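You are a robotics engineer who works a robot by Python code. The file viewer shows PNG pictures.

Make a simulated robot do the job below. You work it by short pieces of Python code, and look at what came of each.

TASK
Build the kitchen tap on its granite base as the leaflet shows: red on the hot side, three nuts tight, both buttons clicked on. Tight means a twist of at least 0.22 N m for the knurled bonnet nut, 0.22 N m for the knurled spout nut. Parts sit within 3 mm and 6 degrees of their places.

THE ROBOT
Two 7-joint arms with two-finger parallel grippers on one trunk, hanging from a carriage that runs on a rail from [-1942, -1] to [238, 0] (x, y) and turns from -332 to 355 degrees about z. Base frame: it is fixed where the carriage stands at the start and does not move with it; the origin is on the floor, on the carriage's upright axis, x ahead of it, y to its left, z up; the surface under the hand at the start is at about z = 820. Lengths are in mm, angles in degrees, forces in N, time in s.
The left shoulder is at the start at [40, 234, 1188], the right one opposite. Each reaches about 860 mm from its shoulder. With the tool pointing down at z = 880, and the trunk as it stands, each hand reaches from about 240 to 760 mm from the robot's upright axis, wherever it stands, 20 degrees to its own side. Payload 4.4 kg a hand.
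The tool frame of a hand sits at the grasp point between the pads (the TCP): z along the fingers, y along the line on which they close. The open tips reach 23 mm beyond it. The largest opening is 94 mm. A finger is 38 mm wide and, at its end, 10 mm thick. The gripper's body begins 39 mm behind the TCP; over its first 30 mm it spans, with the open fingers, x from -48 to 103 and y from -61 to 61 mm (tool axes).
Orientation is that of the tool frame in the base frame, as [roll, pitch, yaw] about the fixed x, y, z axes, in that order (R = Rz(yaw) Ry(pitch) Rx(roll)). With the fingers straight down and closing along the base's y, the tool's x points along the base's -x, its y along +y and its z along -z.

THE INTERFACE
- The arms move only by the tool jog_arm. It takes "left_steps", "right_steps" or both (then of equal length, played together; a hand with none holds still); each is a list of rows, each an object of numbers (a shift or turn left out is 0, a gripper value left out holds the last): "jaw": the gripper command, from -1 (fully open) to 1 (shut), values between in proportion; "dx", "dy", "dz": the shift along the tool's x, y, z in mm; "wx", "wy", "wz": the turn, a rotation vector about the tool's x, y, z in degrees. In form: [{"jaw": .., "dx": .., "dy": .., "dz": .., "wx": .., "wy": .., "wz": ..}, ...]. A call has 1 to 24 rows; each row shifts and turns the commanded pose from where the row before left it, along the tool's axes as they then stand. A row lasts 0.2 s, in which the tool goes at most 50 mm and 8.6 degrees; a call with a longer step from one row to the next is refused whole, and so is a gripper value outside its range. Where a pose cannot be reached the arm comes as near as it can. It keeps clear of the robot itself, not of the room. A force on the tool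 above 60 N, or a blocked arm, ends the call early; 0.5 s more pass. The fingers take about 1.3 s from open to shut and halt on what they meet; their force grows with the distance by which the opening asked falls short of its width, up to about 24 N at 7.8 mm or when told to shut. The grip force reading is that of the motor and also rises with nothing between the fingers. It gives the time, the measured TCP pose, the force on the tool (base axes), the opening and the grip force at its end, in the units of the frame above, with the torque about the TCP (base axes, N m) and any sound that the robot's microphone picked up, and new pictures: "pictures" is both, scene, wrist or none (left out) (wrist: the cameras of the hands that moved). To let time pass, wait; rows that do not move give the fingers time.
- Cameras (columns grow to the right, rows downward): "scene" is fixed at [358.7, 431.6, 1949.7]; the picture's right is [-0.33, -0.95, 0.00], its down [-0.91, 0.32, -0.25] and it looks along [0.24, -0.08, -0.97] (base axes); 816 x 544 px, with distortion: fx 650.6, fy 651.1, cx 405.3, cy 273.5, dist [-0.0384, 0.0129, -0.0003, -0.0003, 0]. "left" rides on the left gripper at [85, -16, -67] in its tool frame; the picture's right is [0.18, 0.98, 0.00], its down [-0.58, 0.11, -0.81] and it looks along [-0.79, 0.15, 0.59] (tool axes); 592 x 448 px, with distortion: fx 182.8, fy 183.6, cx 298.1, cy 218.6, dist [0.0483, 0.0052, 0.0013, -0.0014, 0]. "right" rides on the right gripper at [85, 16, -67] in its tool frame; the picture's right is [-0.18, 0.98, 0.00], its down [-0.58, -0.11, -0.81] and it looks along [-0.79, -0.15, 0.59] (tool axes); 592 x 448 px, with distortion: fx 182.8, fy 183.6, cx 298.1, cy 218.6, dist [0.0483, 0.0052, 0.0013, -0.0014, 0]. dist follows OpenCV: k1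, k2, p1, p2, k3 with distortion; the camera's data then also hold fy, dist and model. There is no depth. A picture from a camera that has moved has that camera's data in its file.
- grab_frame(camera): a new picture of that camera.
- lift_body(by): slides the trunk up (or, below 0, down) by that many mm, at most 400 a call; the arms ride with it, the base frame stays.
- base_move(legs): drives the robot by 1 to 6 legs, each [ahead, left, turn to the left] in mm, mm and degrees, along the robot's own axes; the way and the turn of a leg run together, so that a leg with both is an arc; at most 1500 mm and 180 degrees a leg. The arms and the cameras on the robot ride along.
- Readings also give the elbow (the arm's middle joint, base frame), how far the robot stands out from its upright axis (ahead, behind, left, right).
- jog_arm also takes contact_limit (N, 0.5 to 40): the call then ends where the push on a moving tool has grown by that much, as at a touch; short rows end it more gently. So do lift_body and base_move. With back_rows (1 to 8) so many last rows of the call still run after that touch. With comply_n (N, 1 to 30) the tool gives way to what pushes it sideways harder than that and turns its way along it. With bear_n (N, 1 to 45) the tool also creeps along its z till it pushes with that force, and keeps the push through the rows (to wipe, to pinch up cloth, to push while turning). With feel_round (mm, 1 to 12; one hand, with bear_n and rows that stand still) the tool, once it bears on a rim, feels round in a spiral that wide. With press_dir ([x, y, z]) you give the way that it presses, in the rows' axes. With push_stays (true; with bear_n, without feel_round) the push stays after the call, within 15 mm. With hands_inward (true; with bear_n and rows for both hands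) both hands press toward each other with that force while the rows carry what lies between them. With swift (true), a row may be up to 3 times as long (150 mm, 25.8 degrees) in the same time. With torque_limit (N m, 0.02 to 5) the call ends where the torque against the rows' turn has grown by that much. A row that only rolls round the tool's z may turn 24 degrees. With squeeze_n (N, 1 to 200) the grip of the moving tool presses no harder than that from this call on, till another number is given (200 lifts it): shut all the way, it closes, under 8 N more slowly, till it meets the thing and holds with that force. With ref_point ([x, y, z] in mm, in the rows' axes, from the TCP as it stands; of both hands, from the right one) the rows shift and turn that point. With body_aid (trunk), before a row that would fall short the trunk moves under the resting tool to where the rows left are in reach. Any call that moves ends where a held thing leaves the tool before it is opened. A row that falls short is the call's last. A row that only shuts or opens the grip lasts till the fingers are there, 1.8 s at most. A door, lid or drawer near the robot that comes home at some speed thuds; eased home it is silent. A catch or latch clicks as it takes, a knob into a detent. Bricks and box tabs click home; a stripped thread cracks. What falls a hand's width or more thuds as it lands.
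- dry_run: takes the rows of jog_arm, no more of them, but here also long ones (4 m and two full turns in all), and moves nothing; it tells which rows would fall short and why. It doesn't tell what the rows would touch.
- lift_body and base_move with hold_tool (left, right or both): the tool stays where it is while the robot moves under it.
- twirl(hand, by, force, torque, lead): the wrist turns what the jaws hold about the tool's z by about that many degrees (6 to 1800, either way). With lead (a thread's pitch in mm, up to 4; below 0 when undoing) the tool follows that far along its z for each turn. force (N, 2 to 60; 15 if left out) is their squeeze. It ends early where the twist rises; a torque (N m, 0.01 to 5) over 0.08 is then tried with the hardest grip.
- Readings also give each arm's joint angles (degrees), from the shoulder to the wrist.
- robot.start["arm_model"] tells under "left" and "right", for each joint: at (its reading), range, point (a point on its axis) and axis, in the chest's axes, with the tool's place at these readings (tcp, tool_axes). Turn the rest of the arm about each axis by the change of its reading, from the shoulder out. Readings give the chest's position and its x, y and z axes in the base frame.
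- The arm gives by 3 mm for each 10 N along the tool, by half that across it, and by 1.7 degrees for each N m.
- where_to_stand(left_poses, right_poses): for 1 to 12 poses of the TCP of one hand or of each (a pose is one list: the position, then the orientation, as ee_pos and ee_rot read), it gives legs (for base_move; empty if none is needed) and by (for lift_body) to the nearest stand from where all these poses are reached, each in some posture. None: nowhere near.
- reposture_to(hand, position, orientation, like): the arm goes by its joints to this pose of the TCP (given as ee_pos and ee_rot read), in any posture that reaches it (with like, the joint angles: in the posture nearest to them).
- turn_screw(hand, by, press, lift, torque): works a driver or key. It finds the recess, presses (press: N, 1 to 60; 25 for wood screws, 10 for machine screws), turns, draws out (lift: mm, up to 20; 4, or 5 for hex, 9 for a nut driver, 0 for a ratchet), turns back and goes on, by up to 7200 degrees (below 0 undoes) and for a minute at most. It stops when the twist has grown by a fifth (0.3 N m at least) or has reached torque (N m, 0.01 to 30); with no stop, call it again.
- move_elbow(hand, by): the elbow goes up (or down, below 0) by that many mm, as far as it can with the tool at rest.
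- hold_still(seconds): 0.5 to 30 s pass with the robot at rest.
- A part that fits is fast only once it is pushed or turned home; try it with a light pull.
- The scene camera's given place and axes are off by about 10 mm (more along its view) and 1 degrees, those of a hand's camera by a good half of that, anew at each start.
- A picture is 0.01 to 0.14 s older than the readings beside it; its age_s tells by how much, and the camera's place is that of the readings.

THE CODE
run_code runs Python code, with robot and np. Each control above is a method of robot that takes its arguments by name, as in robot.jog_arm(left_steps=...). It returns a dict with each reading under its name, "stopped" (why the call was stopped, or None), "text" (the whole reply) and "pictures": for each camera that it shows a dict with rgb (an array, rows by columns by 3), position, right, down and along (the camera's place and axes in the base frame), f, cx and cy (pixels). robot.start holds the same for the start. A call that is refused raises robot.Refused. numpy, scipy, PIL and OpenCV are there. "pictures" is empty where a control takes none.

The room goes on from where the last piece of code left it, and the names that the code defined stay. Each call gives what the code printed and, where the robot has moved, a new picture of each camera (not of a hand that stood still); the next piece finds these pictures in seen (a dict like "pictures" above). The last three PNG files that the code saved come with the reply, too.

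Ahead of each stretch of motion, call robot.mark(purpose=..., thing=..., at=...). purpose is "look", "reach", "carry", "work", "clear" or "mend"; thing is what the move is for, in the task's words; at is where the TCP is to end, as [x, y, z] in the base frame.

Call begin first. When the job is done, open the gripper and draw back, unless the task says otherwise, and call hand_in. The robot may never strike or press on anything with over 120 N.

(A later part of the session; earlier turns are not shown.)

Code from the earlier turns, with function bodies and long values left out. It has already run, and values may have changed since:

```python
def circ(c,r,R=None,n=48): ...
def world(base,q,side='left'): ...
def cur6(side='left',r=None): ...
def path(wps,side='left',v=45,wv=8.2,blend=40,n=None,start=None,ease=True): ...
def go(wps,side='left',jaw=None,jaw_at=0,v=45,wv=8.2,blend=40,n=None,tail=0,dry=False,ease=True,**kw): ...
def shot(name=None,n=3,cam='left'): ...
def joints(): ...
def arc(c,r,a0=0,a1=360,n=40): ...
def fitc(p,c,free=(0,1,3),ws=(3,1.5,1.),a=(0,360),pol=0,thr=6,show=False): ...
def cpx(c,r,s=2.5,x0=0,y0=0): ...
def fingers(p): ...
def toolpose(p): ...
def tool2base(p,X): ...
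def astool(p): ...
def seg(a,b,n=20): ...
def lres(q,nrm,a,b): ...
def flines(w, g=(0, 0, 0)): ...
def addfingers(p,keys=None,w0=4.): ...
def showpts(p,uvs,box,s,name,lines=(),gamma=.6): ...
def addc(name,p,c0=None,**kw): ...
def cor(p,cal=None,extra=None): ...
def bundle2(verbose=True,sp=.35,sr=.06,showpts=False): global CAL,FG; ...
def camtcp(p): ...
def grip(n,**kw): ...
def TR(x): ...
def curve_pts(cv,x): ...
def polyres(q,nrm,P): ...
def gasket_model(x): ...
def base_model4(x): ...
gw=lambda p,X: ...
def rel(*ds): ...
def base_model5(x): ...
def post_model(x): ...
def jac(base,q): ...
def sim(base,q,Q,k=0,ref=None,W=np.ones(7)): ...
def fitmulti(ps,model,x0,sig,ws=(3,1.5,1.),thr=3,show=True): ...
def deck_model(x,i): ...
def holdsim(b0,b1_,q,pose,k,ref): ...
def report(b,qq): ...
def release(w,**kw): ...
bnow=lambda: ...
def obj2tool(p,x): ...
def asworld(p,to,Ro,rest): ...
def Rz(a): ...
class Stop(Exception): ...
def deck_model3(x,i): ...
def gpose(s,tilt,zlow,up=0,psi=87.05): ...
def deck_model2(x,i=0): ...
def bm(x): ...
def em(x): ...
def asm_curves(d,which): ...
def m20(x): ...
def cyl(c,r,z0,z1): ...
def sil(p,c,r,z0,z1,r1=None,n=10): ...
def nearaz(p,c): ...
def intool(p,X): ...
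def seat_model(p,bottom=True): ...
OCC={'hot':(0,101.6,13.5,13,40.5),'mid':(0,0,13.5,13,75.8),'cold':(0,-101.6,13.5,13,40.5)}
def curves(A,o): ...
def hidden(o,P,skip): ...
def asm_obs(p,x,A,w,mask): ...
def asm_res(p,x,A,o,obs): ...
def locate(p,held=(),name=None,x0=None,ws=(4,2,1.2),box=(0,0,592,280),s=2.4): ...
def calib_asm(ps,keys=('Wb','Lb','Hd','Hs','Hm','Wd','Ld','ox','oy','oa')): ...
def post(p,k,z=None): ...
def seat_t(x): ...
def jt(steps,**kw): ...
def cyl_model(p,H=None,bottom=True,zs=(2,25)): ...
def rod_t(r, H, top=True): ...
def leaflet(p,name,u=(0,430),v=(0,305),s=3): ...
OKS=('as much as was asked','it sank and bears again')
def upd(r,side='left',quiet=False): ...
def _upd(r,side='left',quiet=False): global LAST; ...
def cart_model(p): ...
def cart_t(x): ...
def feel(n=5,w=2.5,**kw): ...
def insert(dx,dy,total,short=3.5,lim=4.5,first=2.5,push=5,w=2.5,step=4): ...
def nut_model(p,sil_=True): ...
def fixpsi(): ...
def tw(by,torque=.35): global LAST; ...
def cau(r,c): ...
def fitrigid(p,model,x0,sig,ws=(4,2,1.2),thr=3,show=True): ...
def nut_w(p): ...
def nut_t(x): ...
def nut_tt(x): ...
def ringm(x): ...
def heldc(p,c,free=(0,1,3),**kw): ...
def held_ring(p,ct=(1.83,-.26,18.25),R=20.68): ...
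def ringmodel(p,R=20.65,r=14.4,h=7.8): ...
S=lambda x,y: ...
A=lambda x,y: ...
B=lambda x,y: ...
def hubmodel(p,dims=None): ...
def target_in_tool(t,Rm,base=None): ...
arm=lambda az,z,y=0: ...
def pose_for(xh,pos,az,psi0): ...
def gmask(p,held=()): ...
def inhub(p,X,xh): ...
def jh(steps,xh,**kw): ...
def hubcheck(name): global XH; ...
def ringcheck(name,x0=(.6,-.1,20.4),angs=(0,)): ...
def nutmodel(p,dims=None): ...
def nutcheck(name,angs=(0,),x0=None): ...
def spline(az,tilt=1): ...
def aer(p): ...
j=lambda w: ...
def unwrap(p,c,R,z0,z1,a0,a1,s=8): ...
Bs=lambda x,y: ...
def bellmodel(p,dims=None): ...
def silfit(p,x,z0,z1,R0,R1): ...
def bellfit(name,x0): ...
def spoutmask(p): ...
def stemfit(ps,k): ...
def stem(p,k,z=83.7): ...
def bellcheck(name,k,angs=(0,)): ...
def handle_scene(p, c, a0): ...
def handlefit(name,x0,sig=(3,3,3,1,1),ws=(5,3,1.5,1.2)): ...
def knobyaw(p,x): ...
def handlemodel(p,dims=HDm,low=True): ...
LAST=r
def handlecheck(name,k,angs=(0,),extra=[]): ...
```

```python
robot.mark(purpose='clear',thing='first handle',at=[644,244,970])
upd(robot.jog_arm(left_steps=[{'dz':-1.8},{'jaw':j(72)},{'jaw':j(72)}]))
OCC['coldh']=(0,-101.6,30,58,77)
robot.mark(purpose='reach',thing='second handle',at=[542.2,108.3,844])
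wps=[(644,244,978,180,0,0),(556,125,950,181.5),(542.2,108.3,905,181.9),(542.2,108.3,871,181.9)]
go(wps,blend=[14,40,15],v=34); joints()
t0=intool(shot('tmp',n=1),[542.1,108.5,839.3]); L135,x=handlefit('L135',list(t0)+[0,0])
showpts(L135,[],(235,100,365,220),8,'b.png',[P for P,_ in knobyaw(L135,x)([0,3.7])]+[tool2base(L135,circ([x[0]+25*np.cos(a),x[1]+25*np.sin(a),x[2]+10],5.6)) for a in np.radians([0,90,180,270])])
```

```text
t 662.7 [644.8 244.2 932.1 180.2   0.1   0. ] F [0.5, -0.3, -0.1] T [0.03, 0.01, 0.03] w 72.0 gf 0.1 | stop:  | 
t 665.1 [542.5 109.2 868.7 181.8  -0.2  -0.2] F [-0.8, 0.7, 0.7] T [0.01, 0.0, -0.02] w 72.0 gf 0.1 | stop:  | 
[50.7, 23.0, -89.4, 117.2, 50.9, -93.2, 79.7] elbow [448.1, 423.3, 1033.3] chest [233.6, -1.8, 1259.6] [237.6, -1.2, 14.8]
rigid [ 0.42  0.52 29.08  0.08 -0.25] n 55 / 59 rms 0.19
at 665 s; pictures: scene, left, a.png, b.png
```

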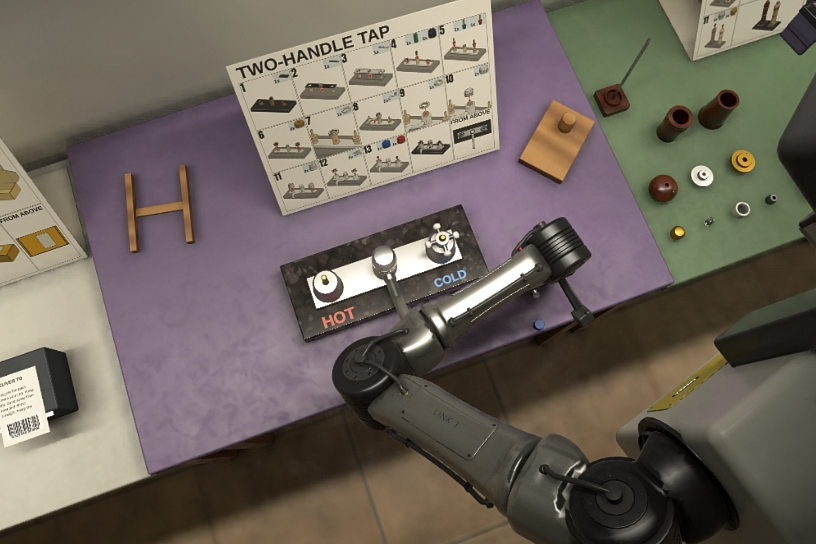

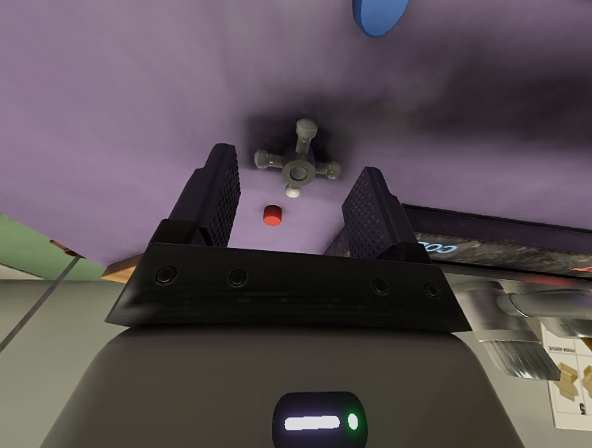

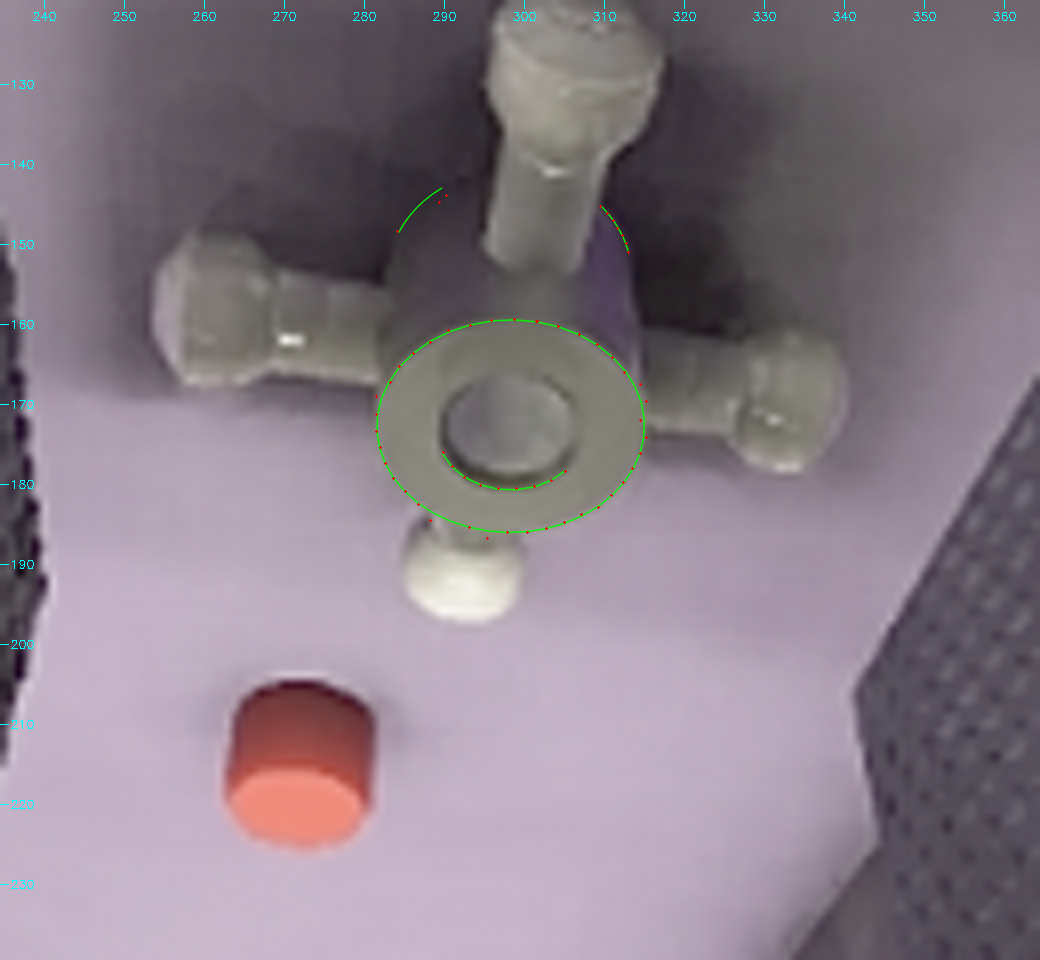

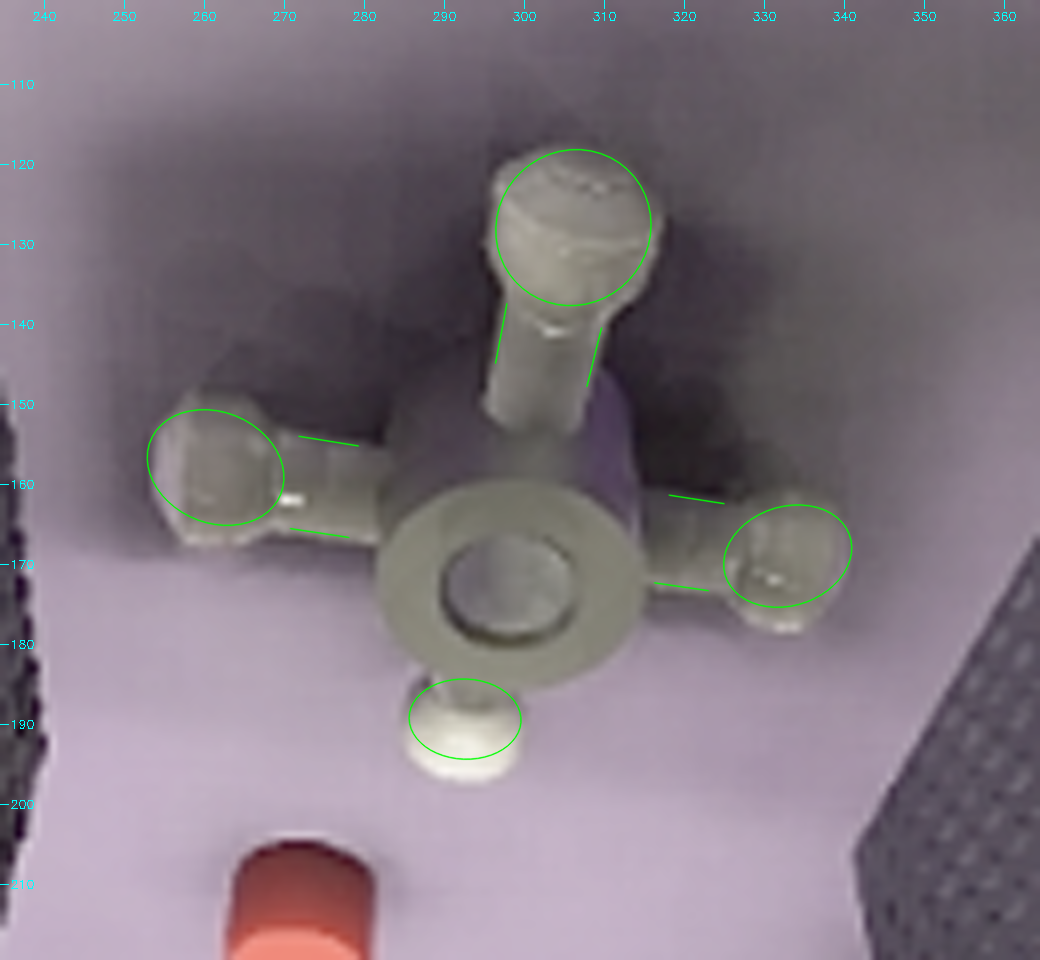

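```python
jt([(.3,.55,24.0,3)]); joints()
L136,x=handlefit('L136',[0,0,5.,0,0]); print(tool2base(L136,x[:3]))
assert abs(x[0])<4 and abs(x[1])<3 and x[2]<7.5
grip(200)
L137,x=handlefit('L137',[x[0],-.1,x[2],0,0],sig=(2,2,.5,3,3))
print(world(bnow(),np.array(LAST['left_joint angles']),'left')[2].round())
```

```text
t 666.2 [540.3 109.5 845.2 181.8  -0.2  -0.2] F [-0.6, -0.3, -0.2] T [-0.02, 0.03, 0.01] w 72.0 gf 0.0 | stop:  | 
[49.0, 23.0, -90.5, 114.7, 48.7, -90.9, 78.4] elbow [444.8, 418.5, 1026.4] chest [233.7, -1.7, 1259.6] [237.6, -1.2, 14.8]
rigid [ 0.17  0.05  6.28  0.01 -0.22] n 59 / 59 rms 0.19
[541.46 109.01 839.58]
t 667.4 [540.4 109.3 845.2 181.8  -0.2  -0.2] F [-0.2, 0.2, 0.8] T [0.01, 0.02, -0.01] w 58.3 gf 23.9 | stop:  | 
rigid [ 0.25 -0.04  6.3   0.16 -0.13] n 62 / 63 rms 0.14
[[ 231.  166. 1260.]
 [ 213.  237. 1260.]
 [ 277.  299. 1192.]
 [ 443.  419. 1025.]
 [ 490.  323. 1006.]
 [ 540.  107. 1009.]
 [ 540.  108.  954.]]
at 667 s; pictures: scene, left, a.png
```

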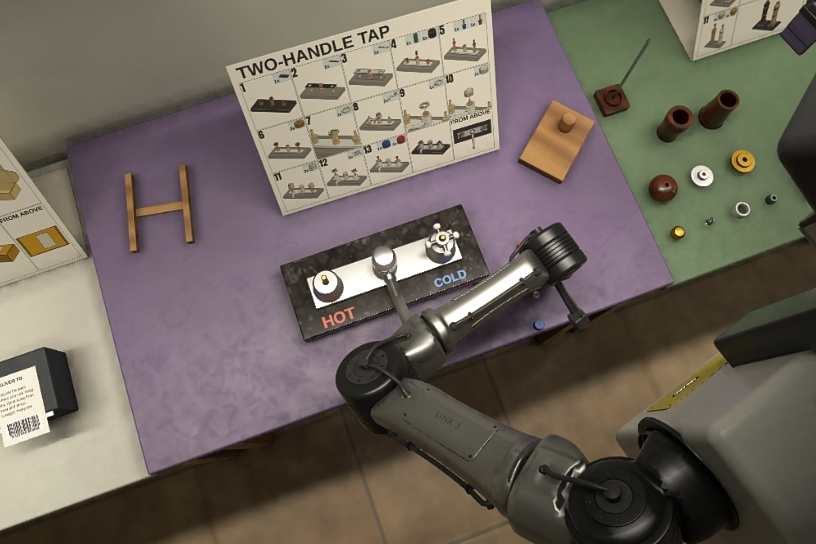

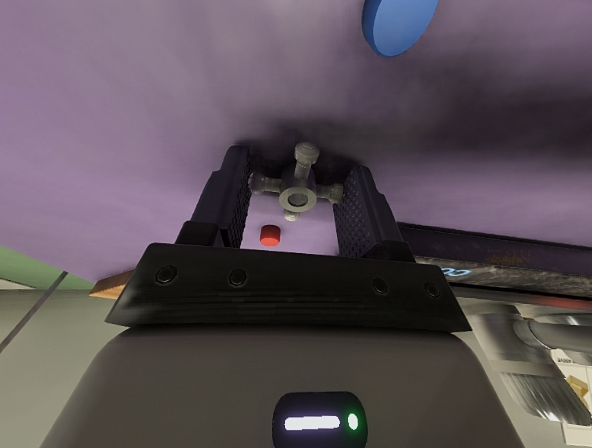

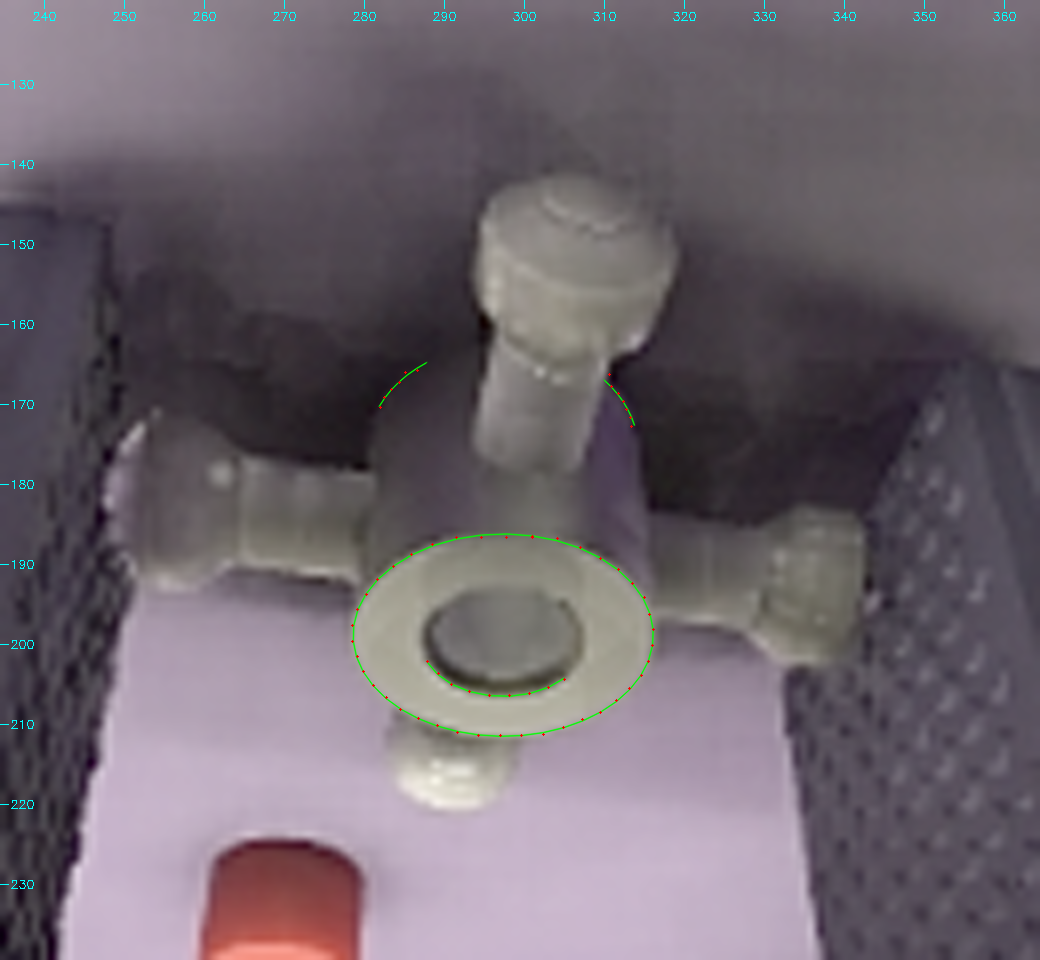

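```python
robot.mark(purpose='carry',thing='second handle',at=[644.6,446.8,933])
XHa=np.array([.25,-.05,6.3,0,0])
wps=[(543,116,960,181.6,0,0),(600,290,995,180.5),(643,442,992,180),(644.6,446.8,967,180)]
print(len(path(wps,blend=[50,50,12],v=24))-1)
go(wps,blend=[50,50,12],v=24); joints()
L138,x=handlecheck('L138','hot',angs=(-6,0,6))
```

```text
22
t 672.2 [646.3 445.7 967.4 180.1  -0.1   0.1] F [-0.6, 0.2, -0.6] T [-0.03, 0.01, -0.01] w 58.3 gf 23.9 | stop:  | 
[62.9, 55.3, -73.6, 100.3, 74.1, -86.5, 28.6] elbow [347.3, 573.5, 1155.6] chest [235.4, 0.7, 1257.3] [237.6, -1.2, 14.8]
asm [644.75 345.03 850.86  -0.02   0.03  -0.06] n 71 / 71 rms 0.16
stem top [ 1.25  1.33 32.12] bell top [ 1.24  1.38 59.92]
handle [ 0.32 -0.06  6.23 -0.    0.06] [61, 61, 61]
hub bottom [ 0.34 -0.06 26.23]
at 672 s; pictures: scene, left, b.png, a.png
```

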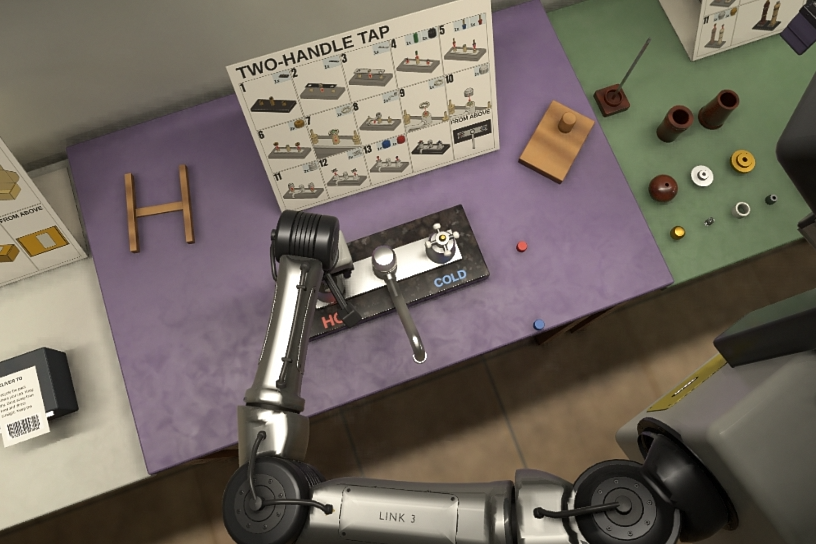

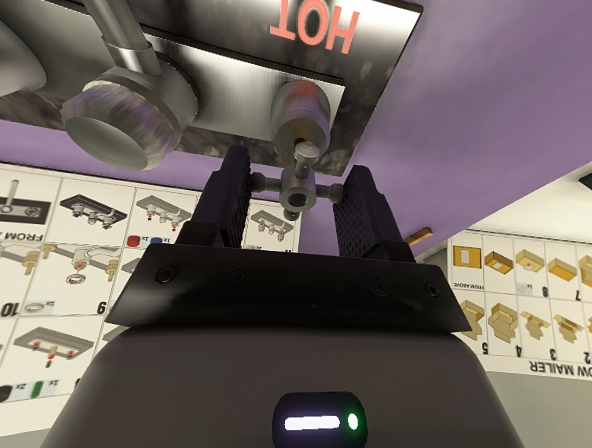

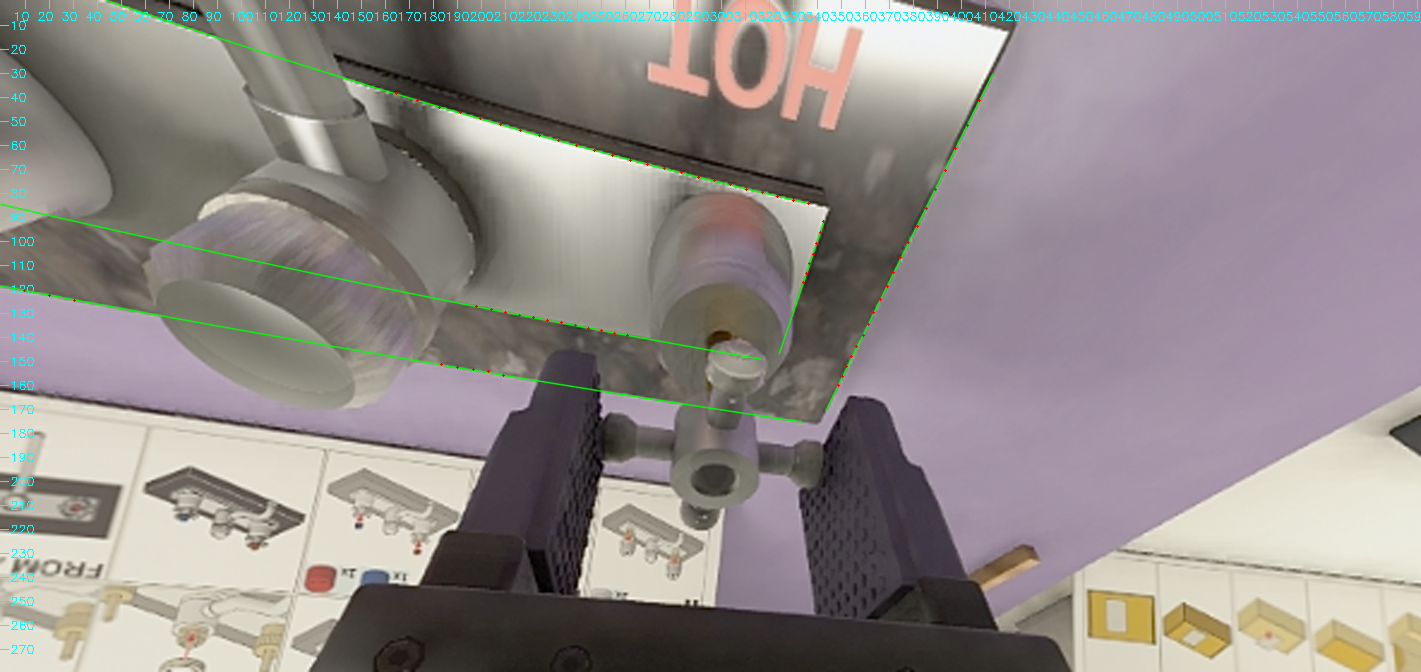

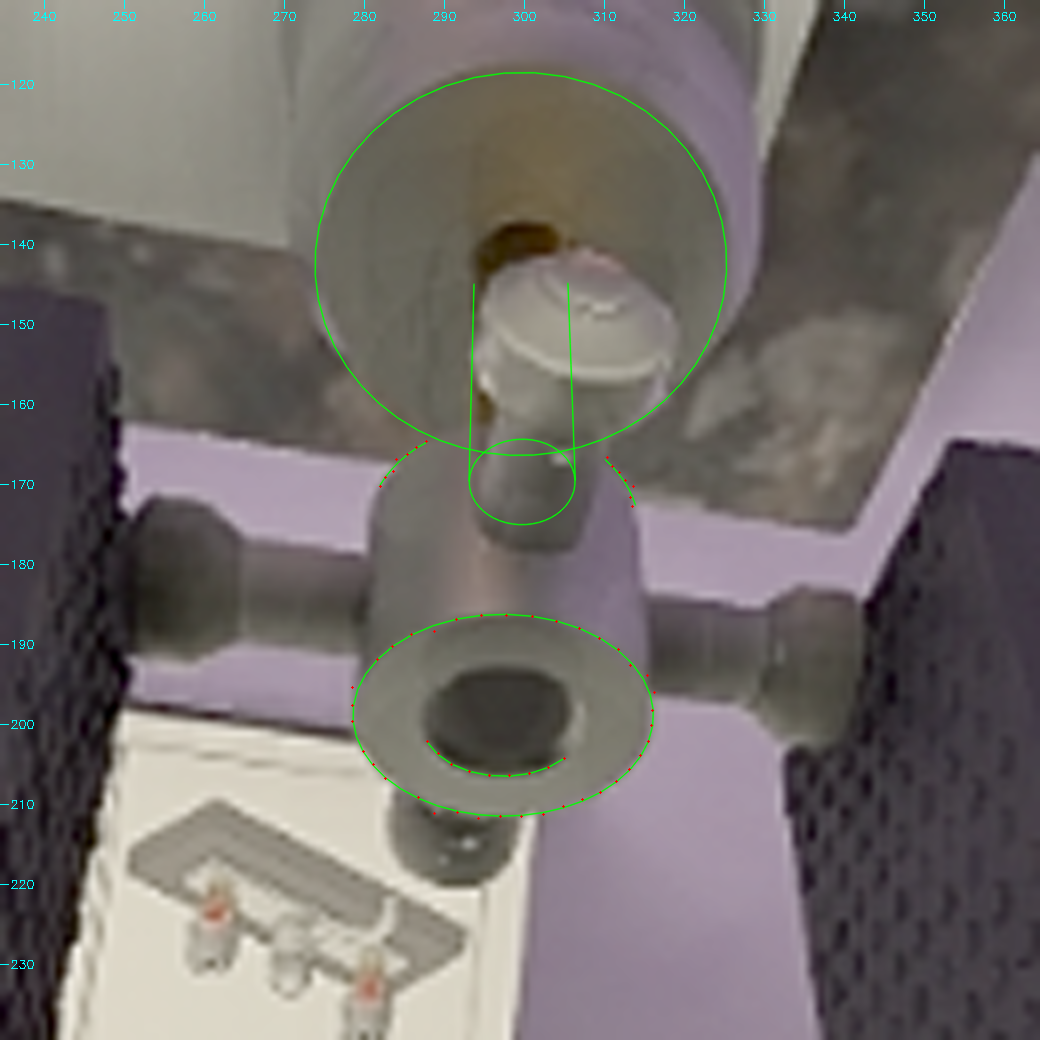

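```python
jt([(0.9,1.35,4,2)])
L139,x=handlecheck('L139','hot')
```

```text
t 672.9 [644.6 447.4 963.4 180.2  -0.1   0.1] F [-1.0, -0.5, -1.3] T [0.02, -0.01, 0.01] w 58.3 gf 24.0 | stop:  | 
asm [643.24 345.51 851.26  -0.01  -0.01  -0.05] n 69 / 69 rms 0.14
stem top [-0.06 -0.64 29.12] bell top [-0.09 -0.59 56.92]
handle [ 0.3  -0.08  6.24  0.11  0.18] [60]
hub bottom [ 0.36 -0.12 26.24]
at 673 s; pictures: scene, left, b.png, a.png
```

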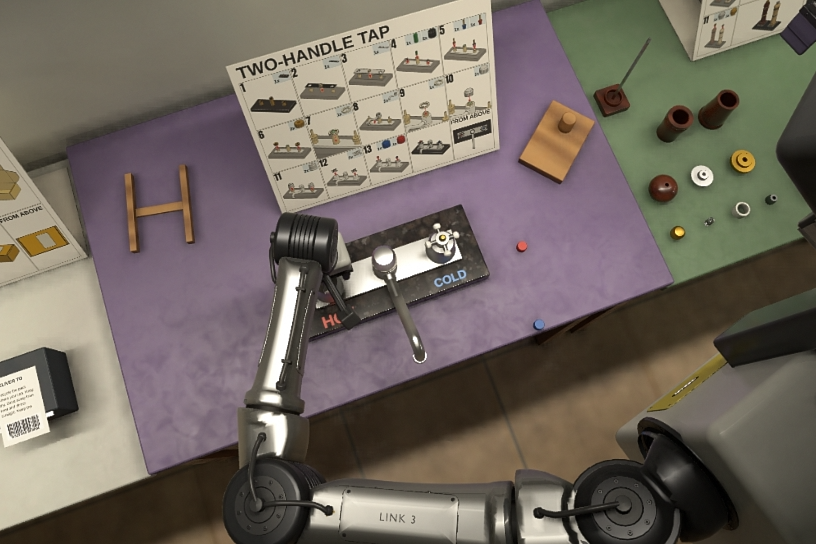

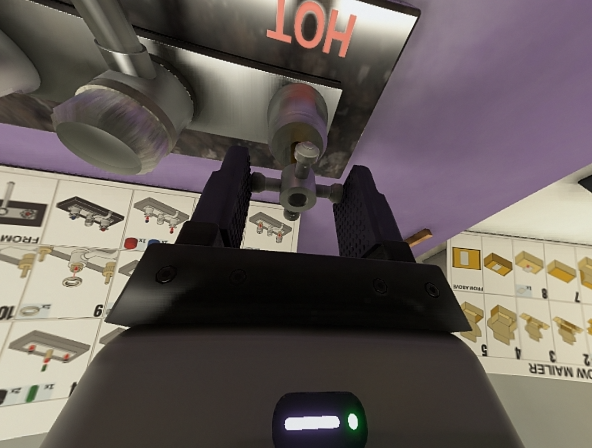

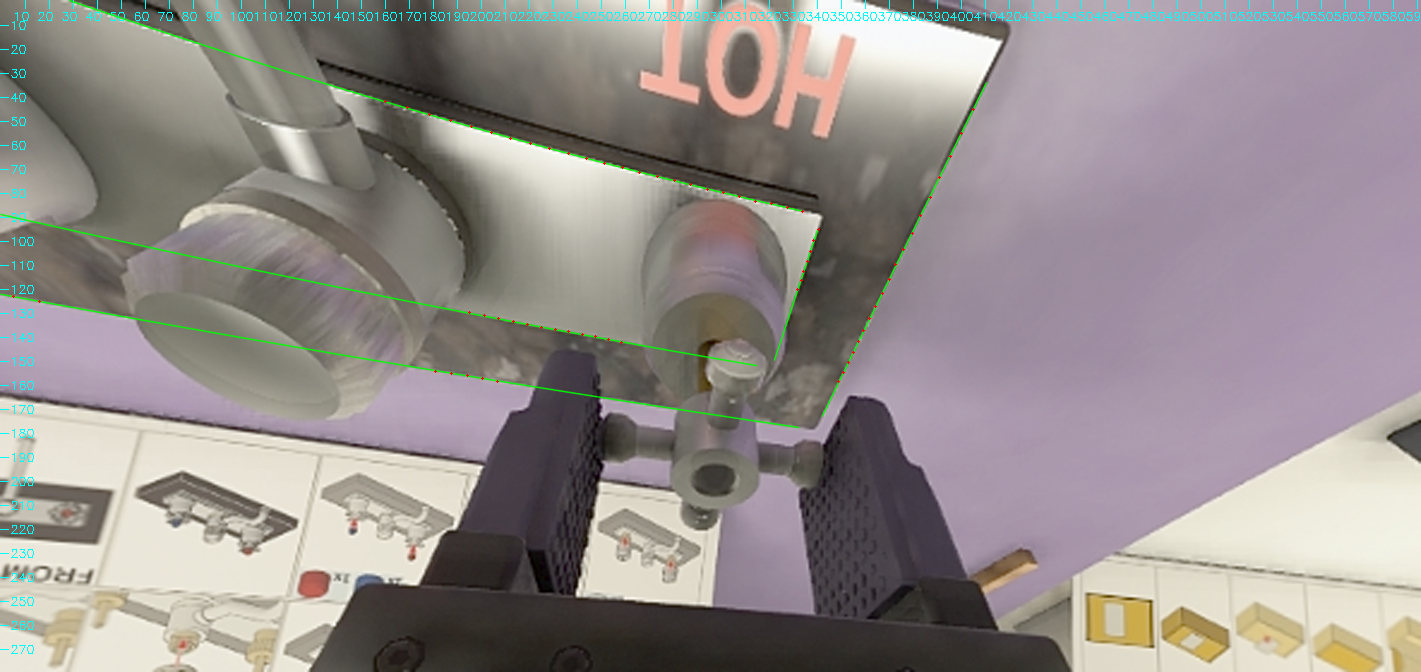

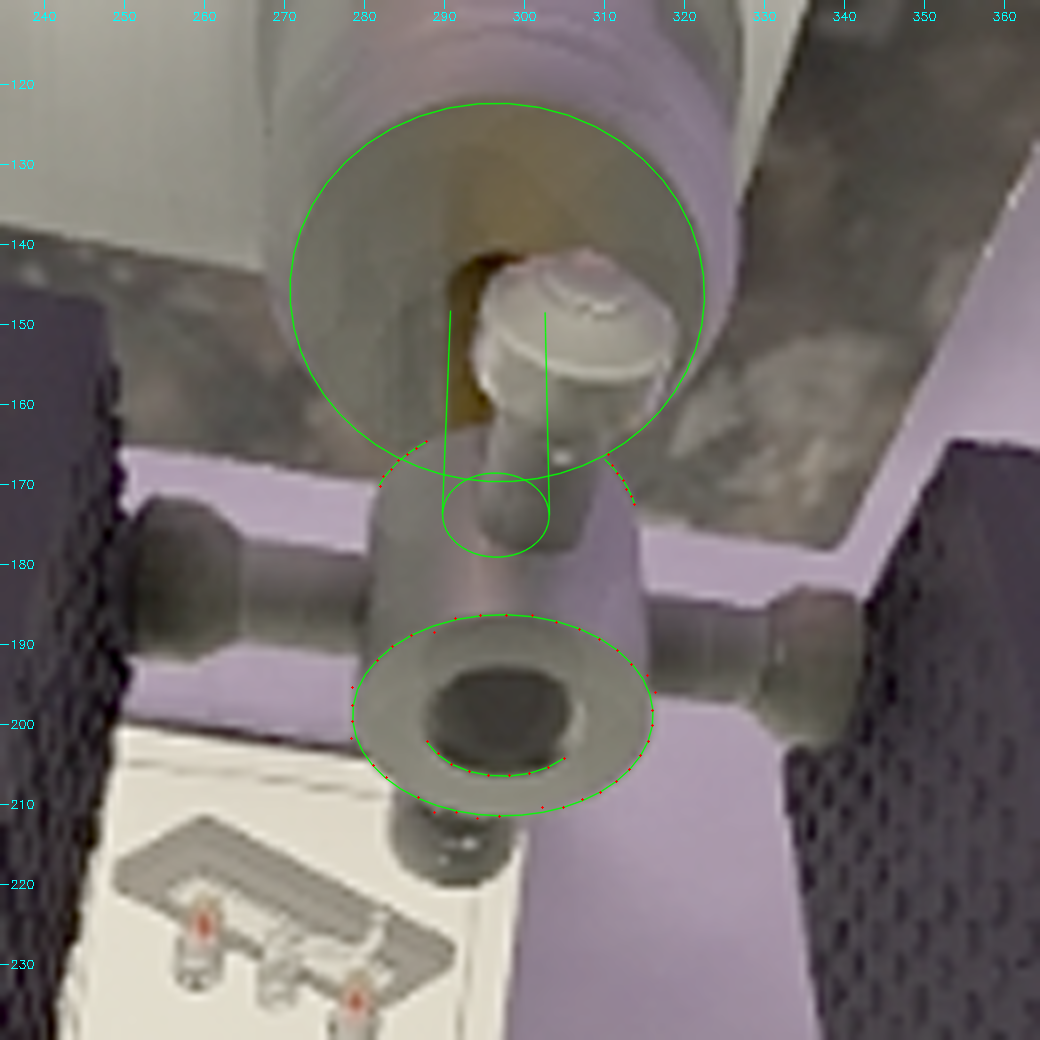

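```python
r=jt([(-.35,-.45,1.2,1),(0,0,6.8,3)],contact_limit=3)
L140,x=handlecheck('L140','hot',angs=(-10,0,10))
st=intool(L140,stem(L140,'hot')); bt=intool(L140,stem(L140,'hot',55.9))
if not r['stopped'] and abs(x[4])<2 and st[2]<x[2]+17:
    d=bt[2]-x[2]-20
    r=jt([(bt[0]-x[0],bt[1]-x[1],d-3.5,3),(0,0,5,4)],contact_limit=8)
    L141,x=handlecheck('L141','hot',angs=(-6,0,6))
```

```text
t 674.0 [644.9 446.7 955.8 180.2  -0.1   0.1] F [0.0, 0.1, 0.0] T [-0.01, -0.01, -0.01] w 58.3 gf 23.8 | stop:  | 
asm [643.12 344.56 852.05   0.01  -0.02  -0.03] n 61 / 61 rms 0.15
stem top [ 0.11  0.66 21.4 ] bell top [ 0.11  0.72 49.2 ]
handle [ 0.29 -0.06  6.24  0.15  0.05] [60, 61, 61]
hub bottom [ 0.3  -0.12 26.24]
t 676.3 [645.3 447.1 933.6 180.2  -0.    0.1] F [-1.4, -2.9, 1.5] T [-0.01, 0.0, 0.05] w 58.3 gf 24.1 | stop: stopped in row 7 (left hand): the force on the tool changed by as much as was asked | 
asm [643.35 345.91 851.28   0.05   0.03  -0.05] n 56 / 56 rms 0.17
stem top [ 0.23 -0.29 -0.71] bell top [ 0.21 -0.28 27.09]
handle [ 0.2  -0.09  6.28 -0.02 -0.15] [56, 56, 56]
hub bottom [ 0.15 -0.08 26.28]
at 676 s; pictures: scene, left, b.png, a.png
```

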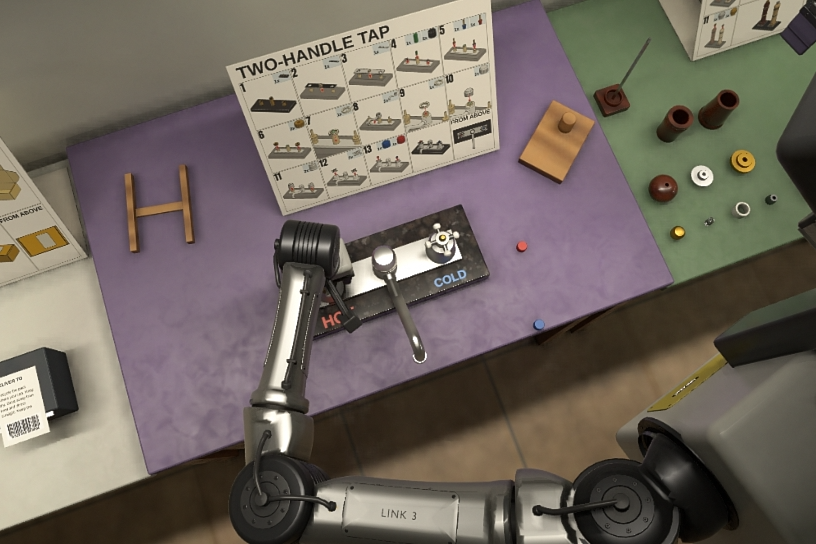

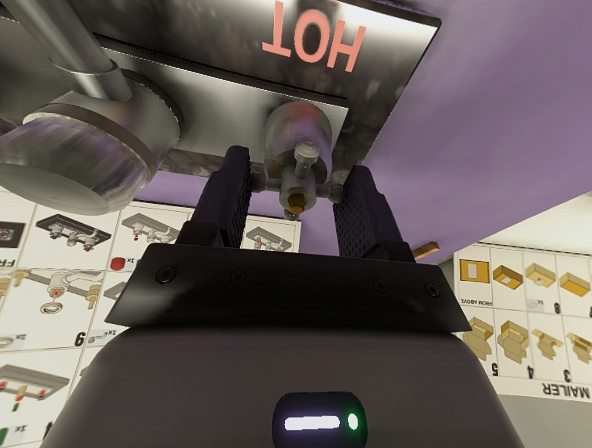

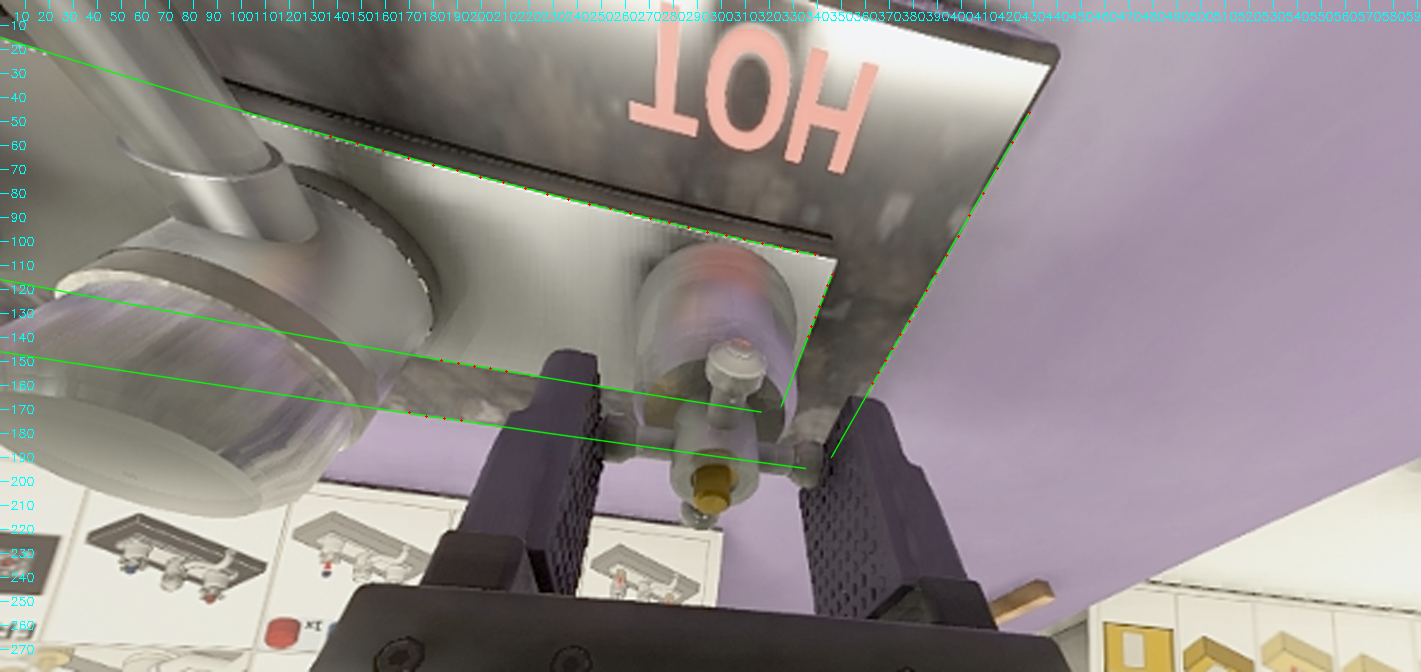

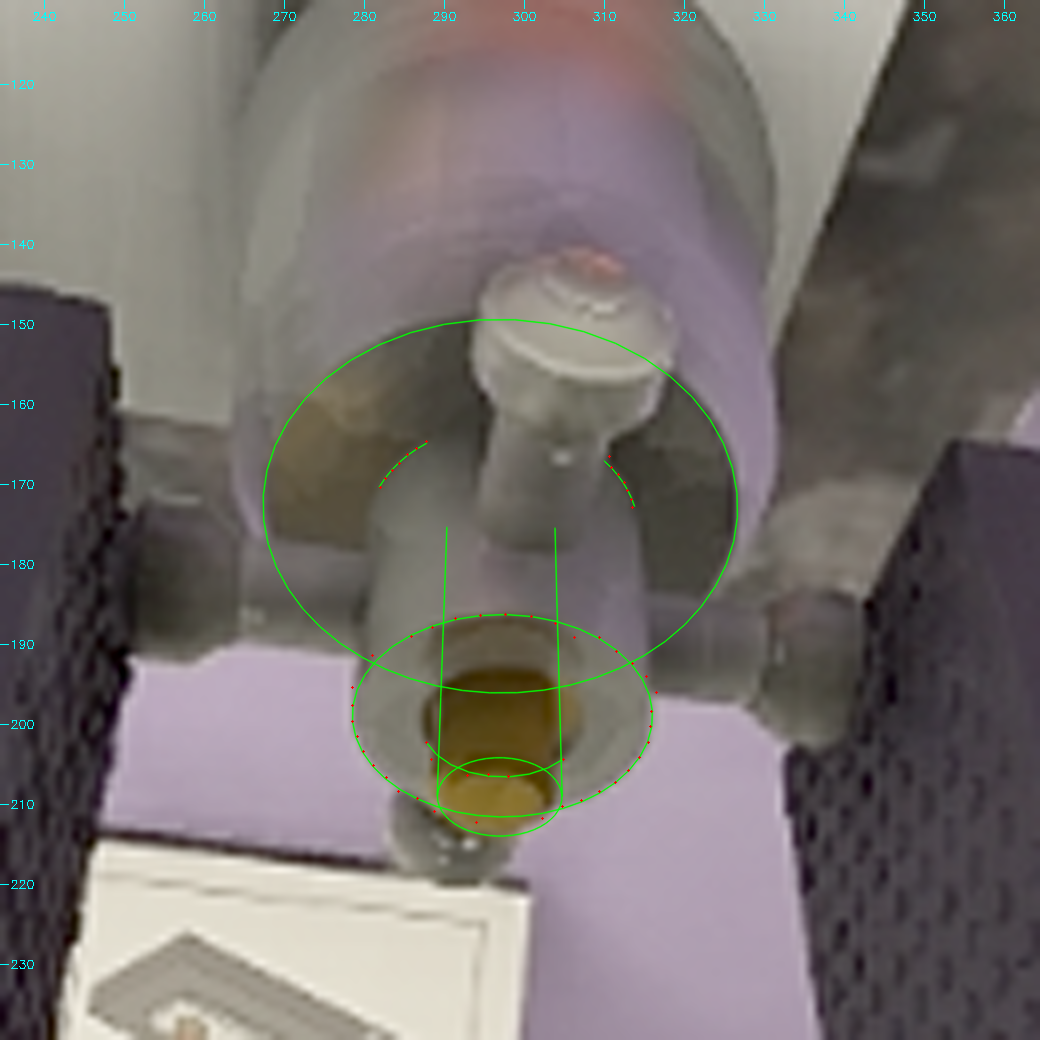

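```python
print(cur6())
print({k:LAST[k] for k in LAST if k not in ('pictures','text')})
print(OCC, OKS)
```

```text
[645.3 447.1 933.6 180.2  -0.    0.1]
{'stopped': "stopped in row 7 (left hand): the force on the tool changed by as much as was asked; the commanded pose now lies on the row's line, as far along as the tool got", 't': 676.3, 'left_ee_pos': [645.3, 447.1, 933.6], 'left_ee_rot': [-179.9, 0.0, -179.8], 'left_force': [-1.4, -2.9, 1.5], 'left_wrist_torque': [-0.01, 0.0, 0.05], 'left_grip_width': 58.3, 'left_gripper_force': 24.1, 'left_joint angles': [60.0, 54.5, -74.4, 98.0, 71.9, -83.2, 27.5], 'left_elbow': [346.0, 568.9, 1142.8], 'right_ee_pos': [671.0, -276.3, 1241.7], 'right_ee_rot': [-180.0, 0.1, -165.1], 'right_force': [-0.4, -0.2, -0.1], 'right_wrist_torque': [0.0, -0.02, 0.01], 'right_grip_width': 94.0, 'right_gripper_force': 0.0, 'right_joint angles': [102.2, 79.3, -75.7, 126.7, -71.7, 109.4, -129.2], 'right_elbow': [517.2, -542.7, 1285.2], "left joints allow a turn about the tool's z of": [200.0, -150.0], 'trunk travel left (down, up)': [-395.0, 375.0], 'robot x, y, heading': [237.6, -1.2, 14.8], 'stands out': [566.0, 94.0, 599.0, 670.0], 'chest position': [235.3, 0.2, 1257.3], 'chest axes': [[0.9661, 0.2583, -0.0002], [-0.2583, 0.9661, -0.0003], [0.0002, 0.0003, 1.0]], 'stopped in row 7 (left hand)': "the force on the tool changed by as much as was asked; the commanded pose now lies on the row's line, as far along as the tool got"}
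{'hot': (0, 101.6, 13.5, 13, 43.5), 'mid': (0, 0, 13.5, 13, 80), 'cold': (0, -101.6, 13.5, 13, 43.5), 'hots': (0, 101.6, 4.5, 43, 84), 'colds': (0, -101.6, 4.5, 43, 84), 'coldn': (0, -101.6, 18, 31, 48), 'hotn': (0, 101.6, 18, 31, 48), 'ring': (0, 0, 21, 13, 23), 'hub': (0, 0, 22, 13, 92), 'hotb': (0, 101.6, 26, 13, 57), 'coldb': (0, -101.6, 26, 13, 57), 'coldh': (0, -101.6, 30, 58, 77)} ('as much as was asked', 'it sank and bears again')
at 676 s; pictures: none, as the robot has not moved
```

```python
S=shot('S126',3,'scene'); L=shot('L142')
from PIL import Image
Image.fromarray(S['rgb']).resize((1632,1088),Image.LANCZOS).save('a.png')
Image.fromarray(L['rgb']).resize((1184,896),Image.LANCZOS).save('b.png')
```

```text
at 676 s; pictures: a.png, b.png
```

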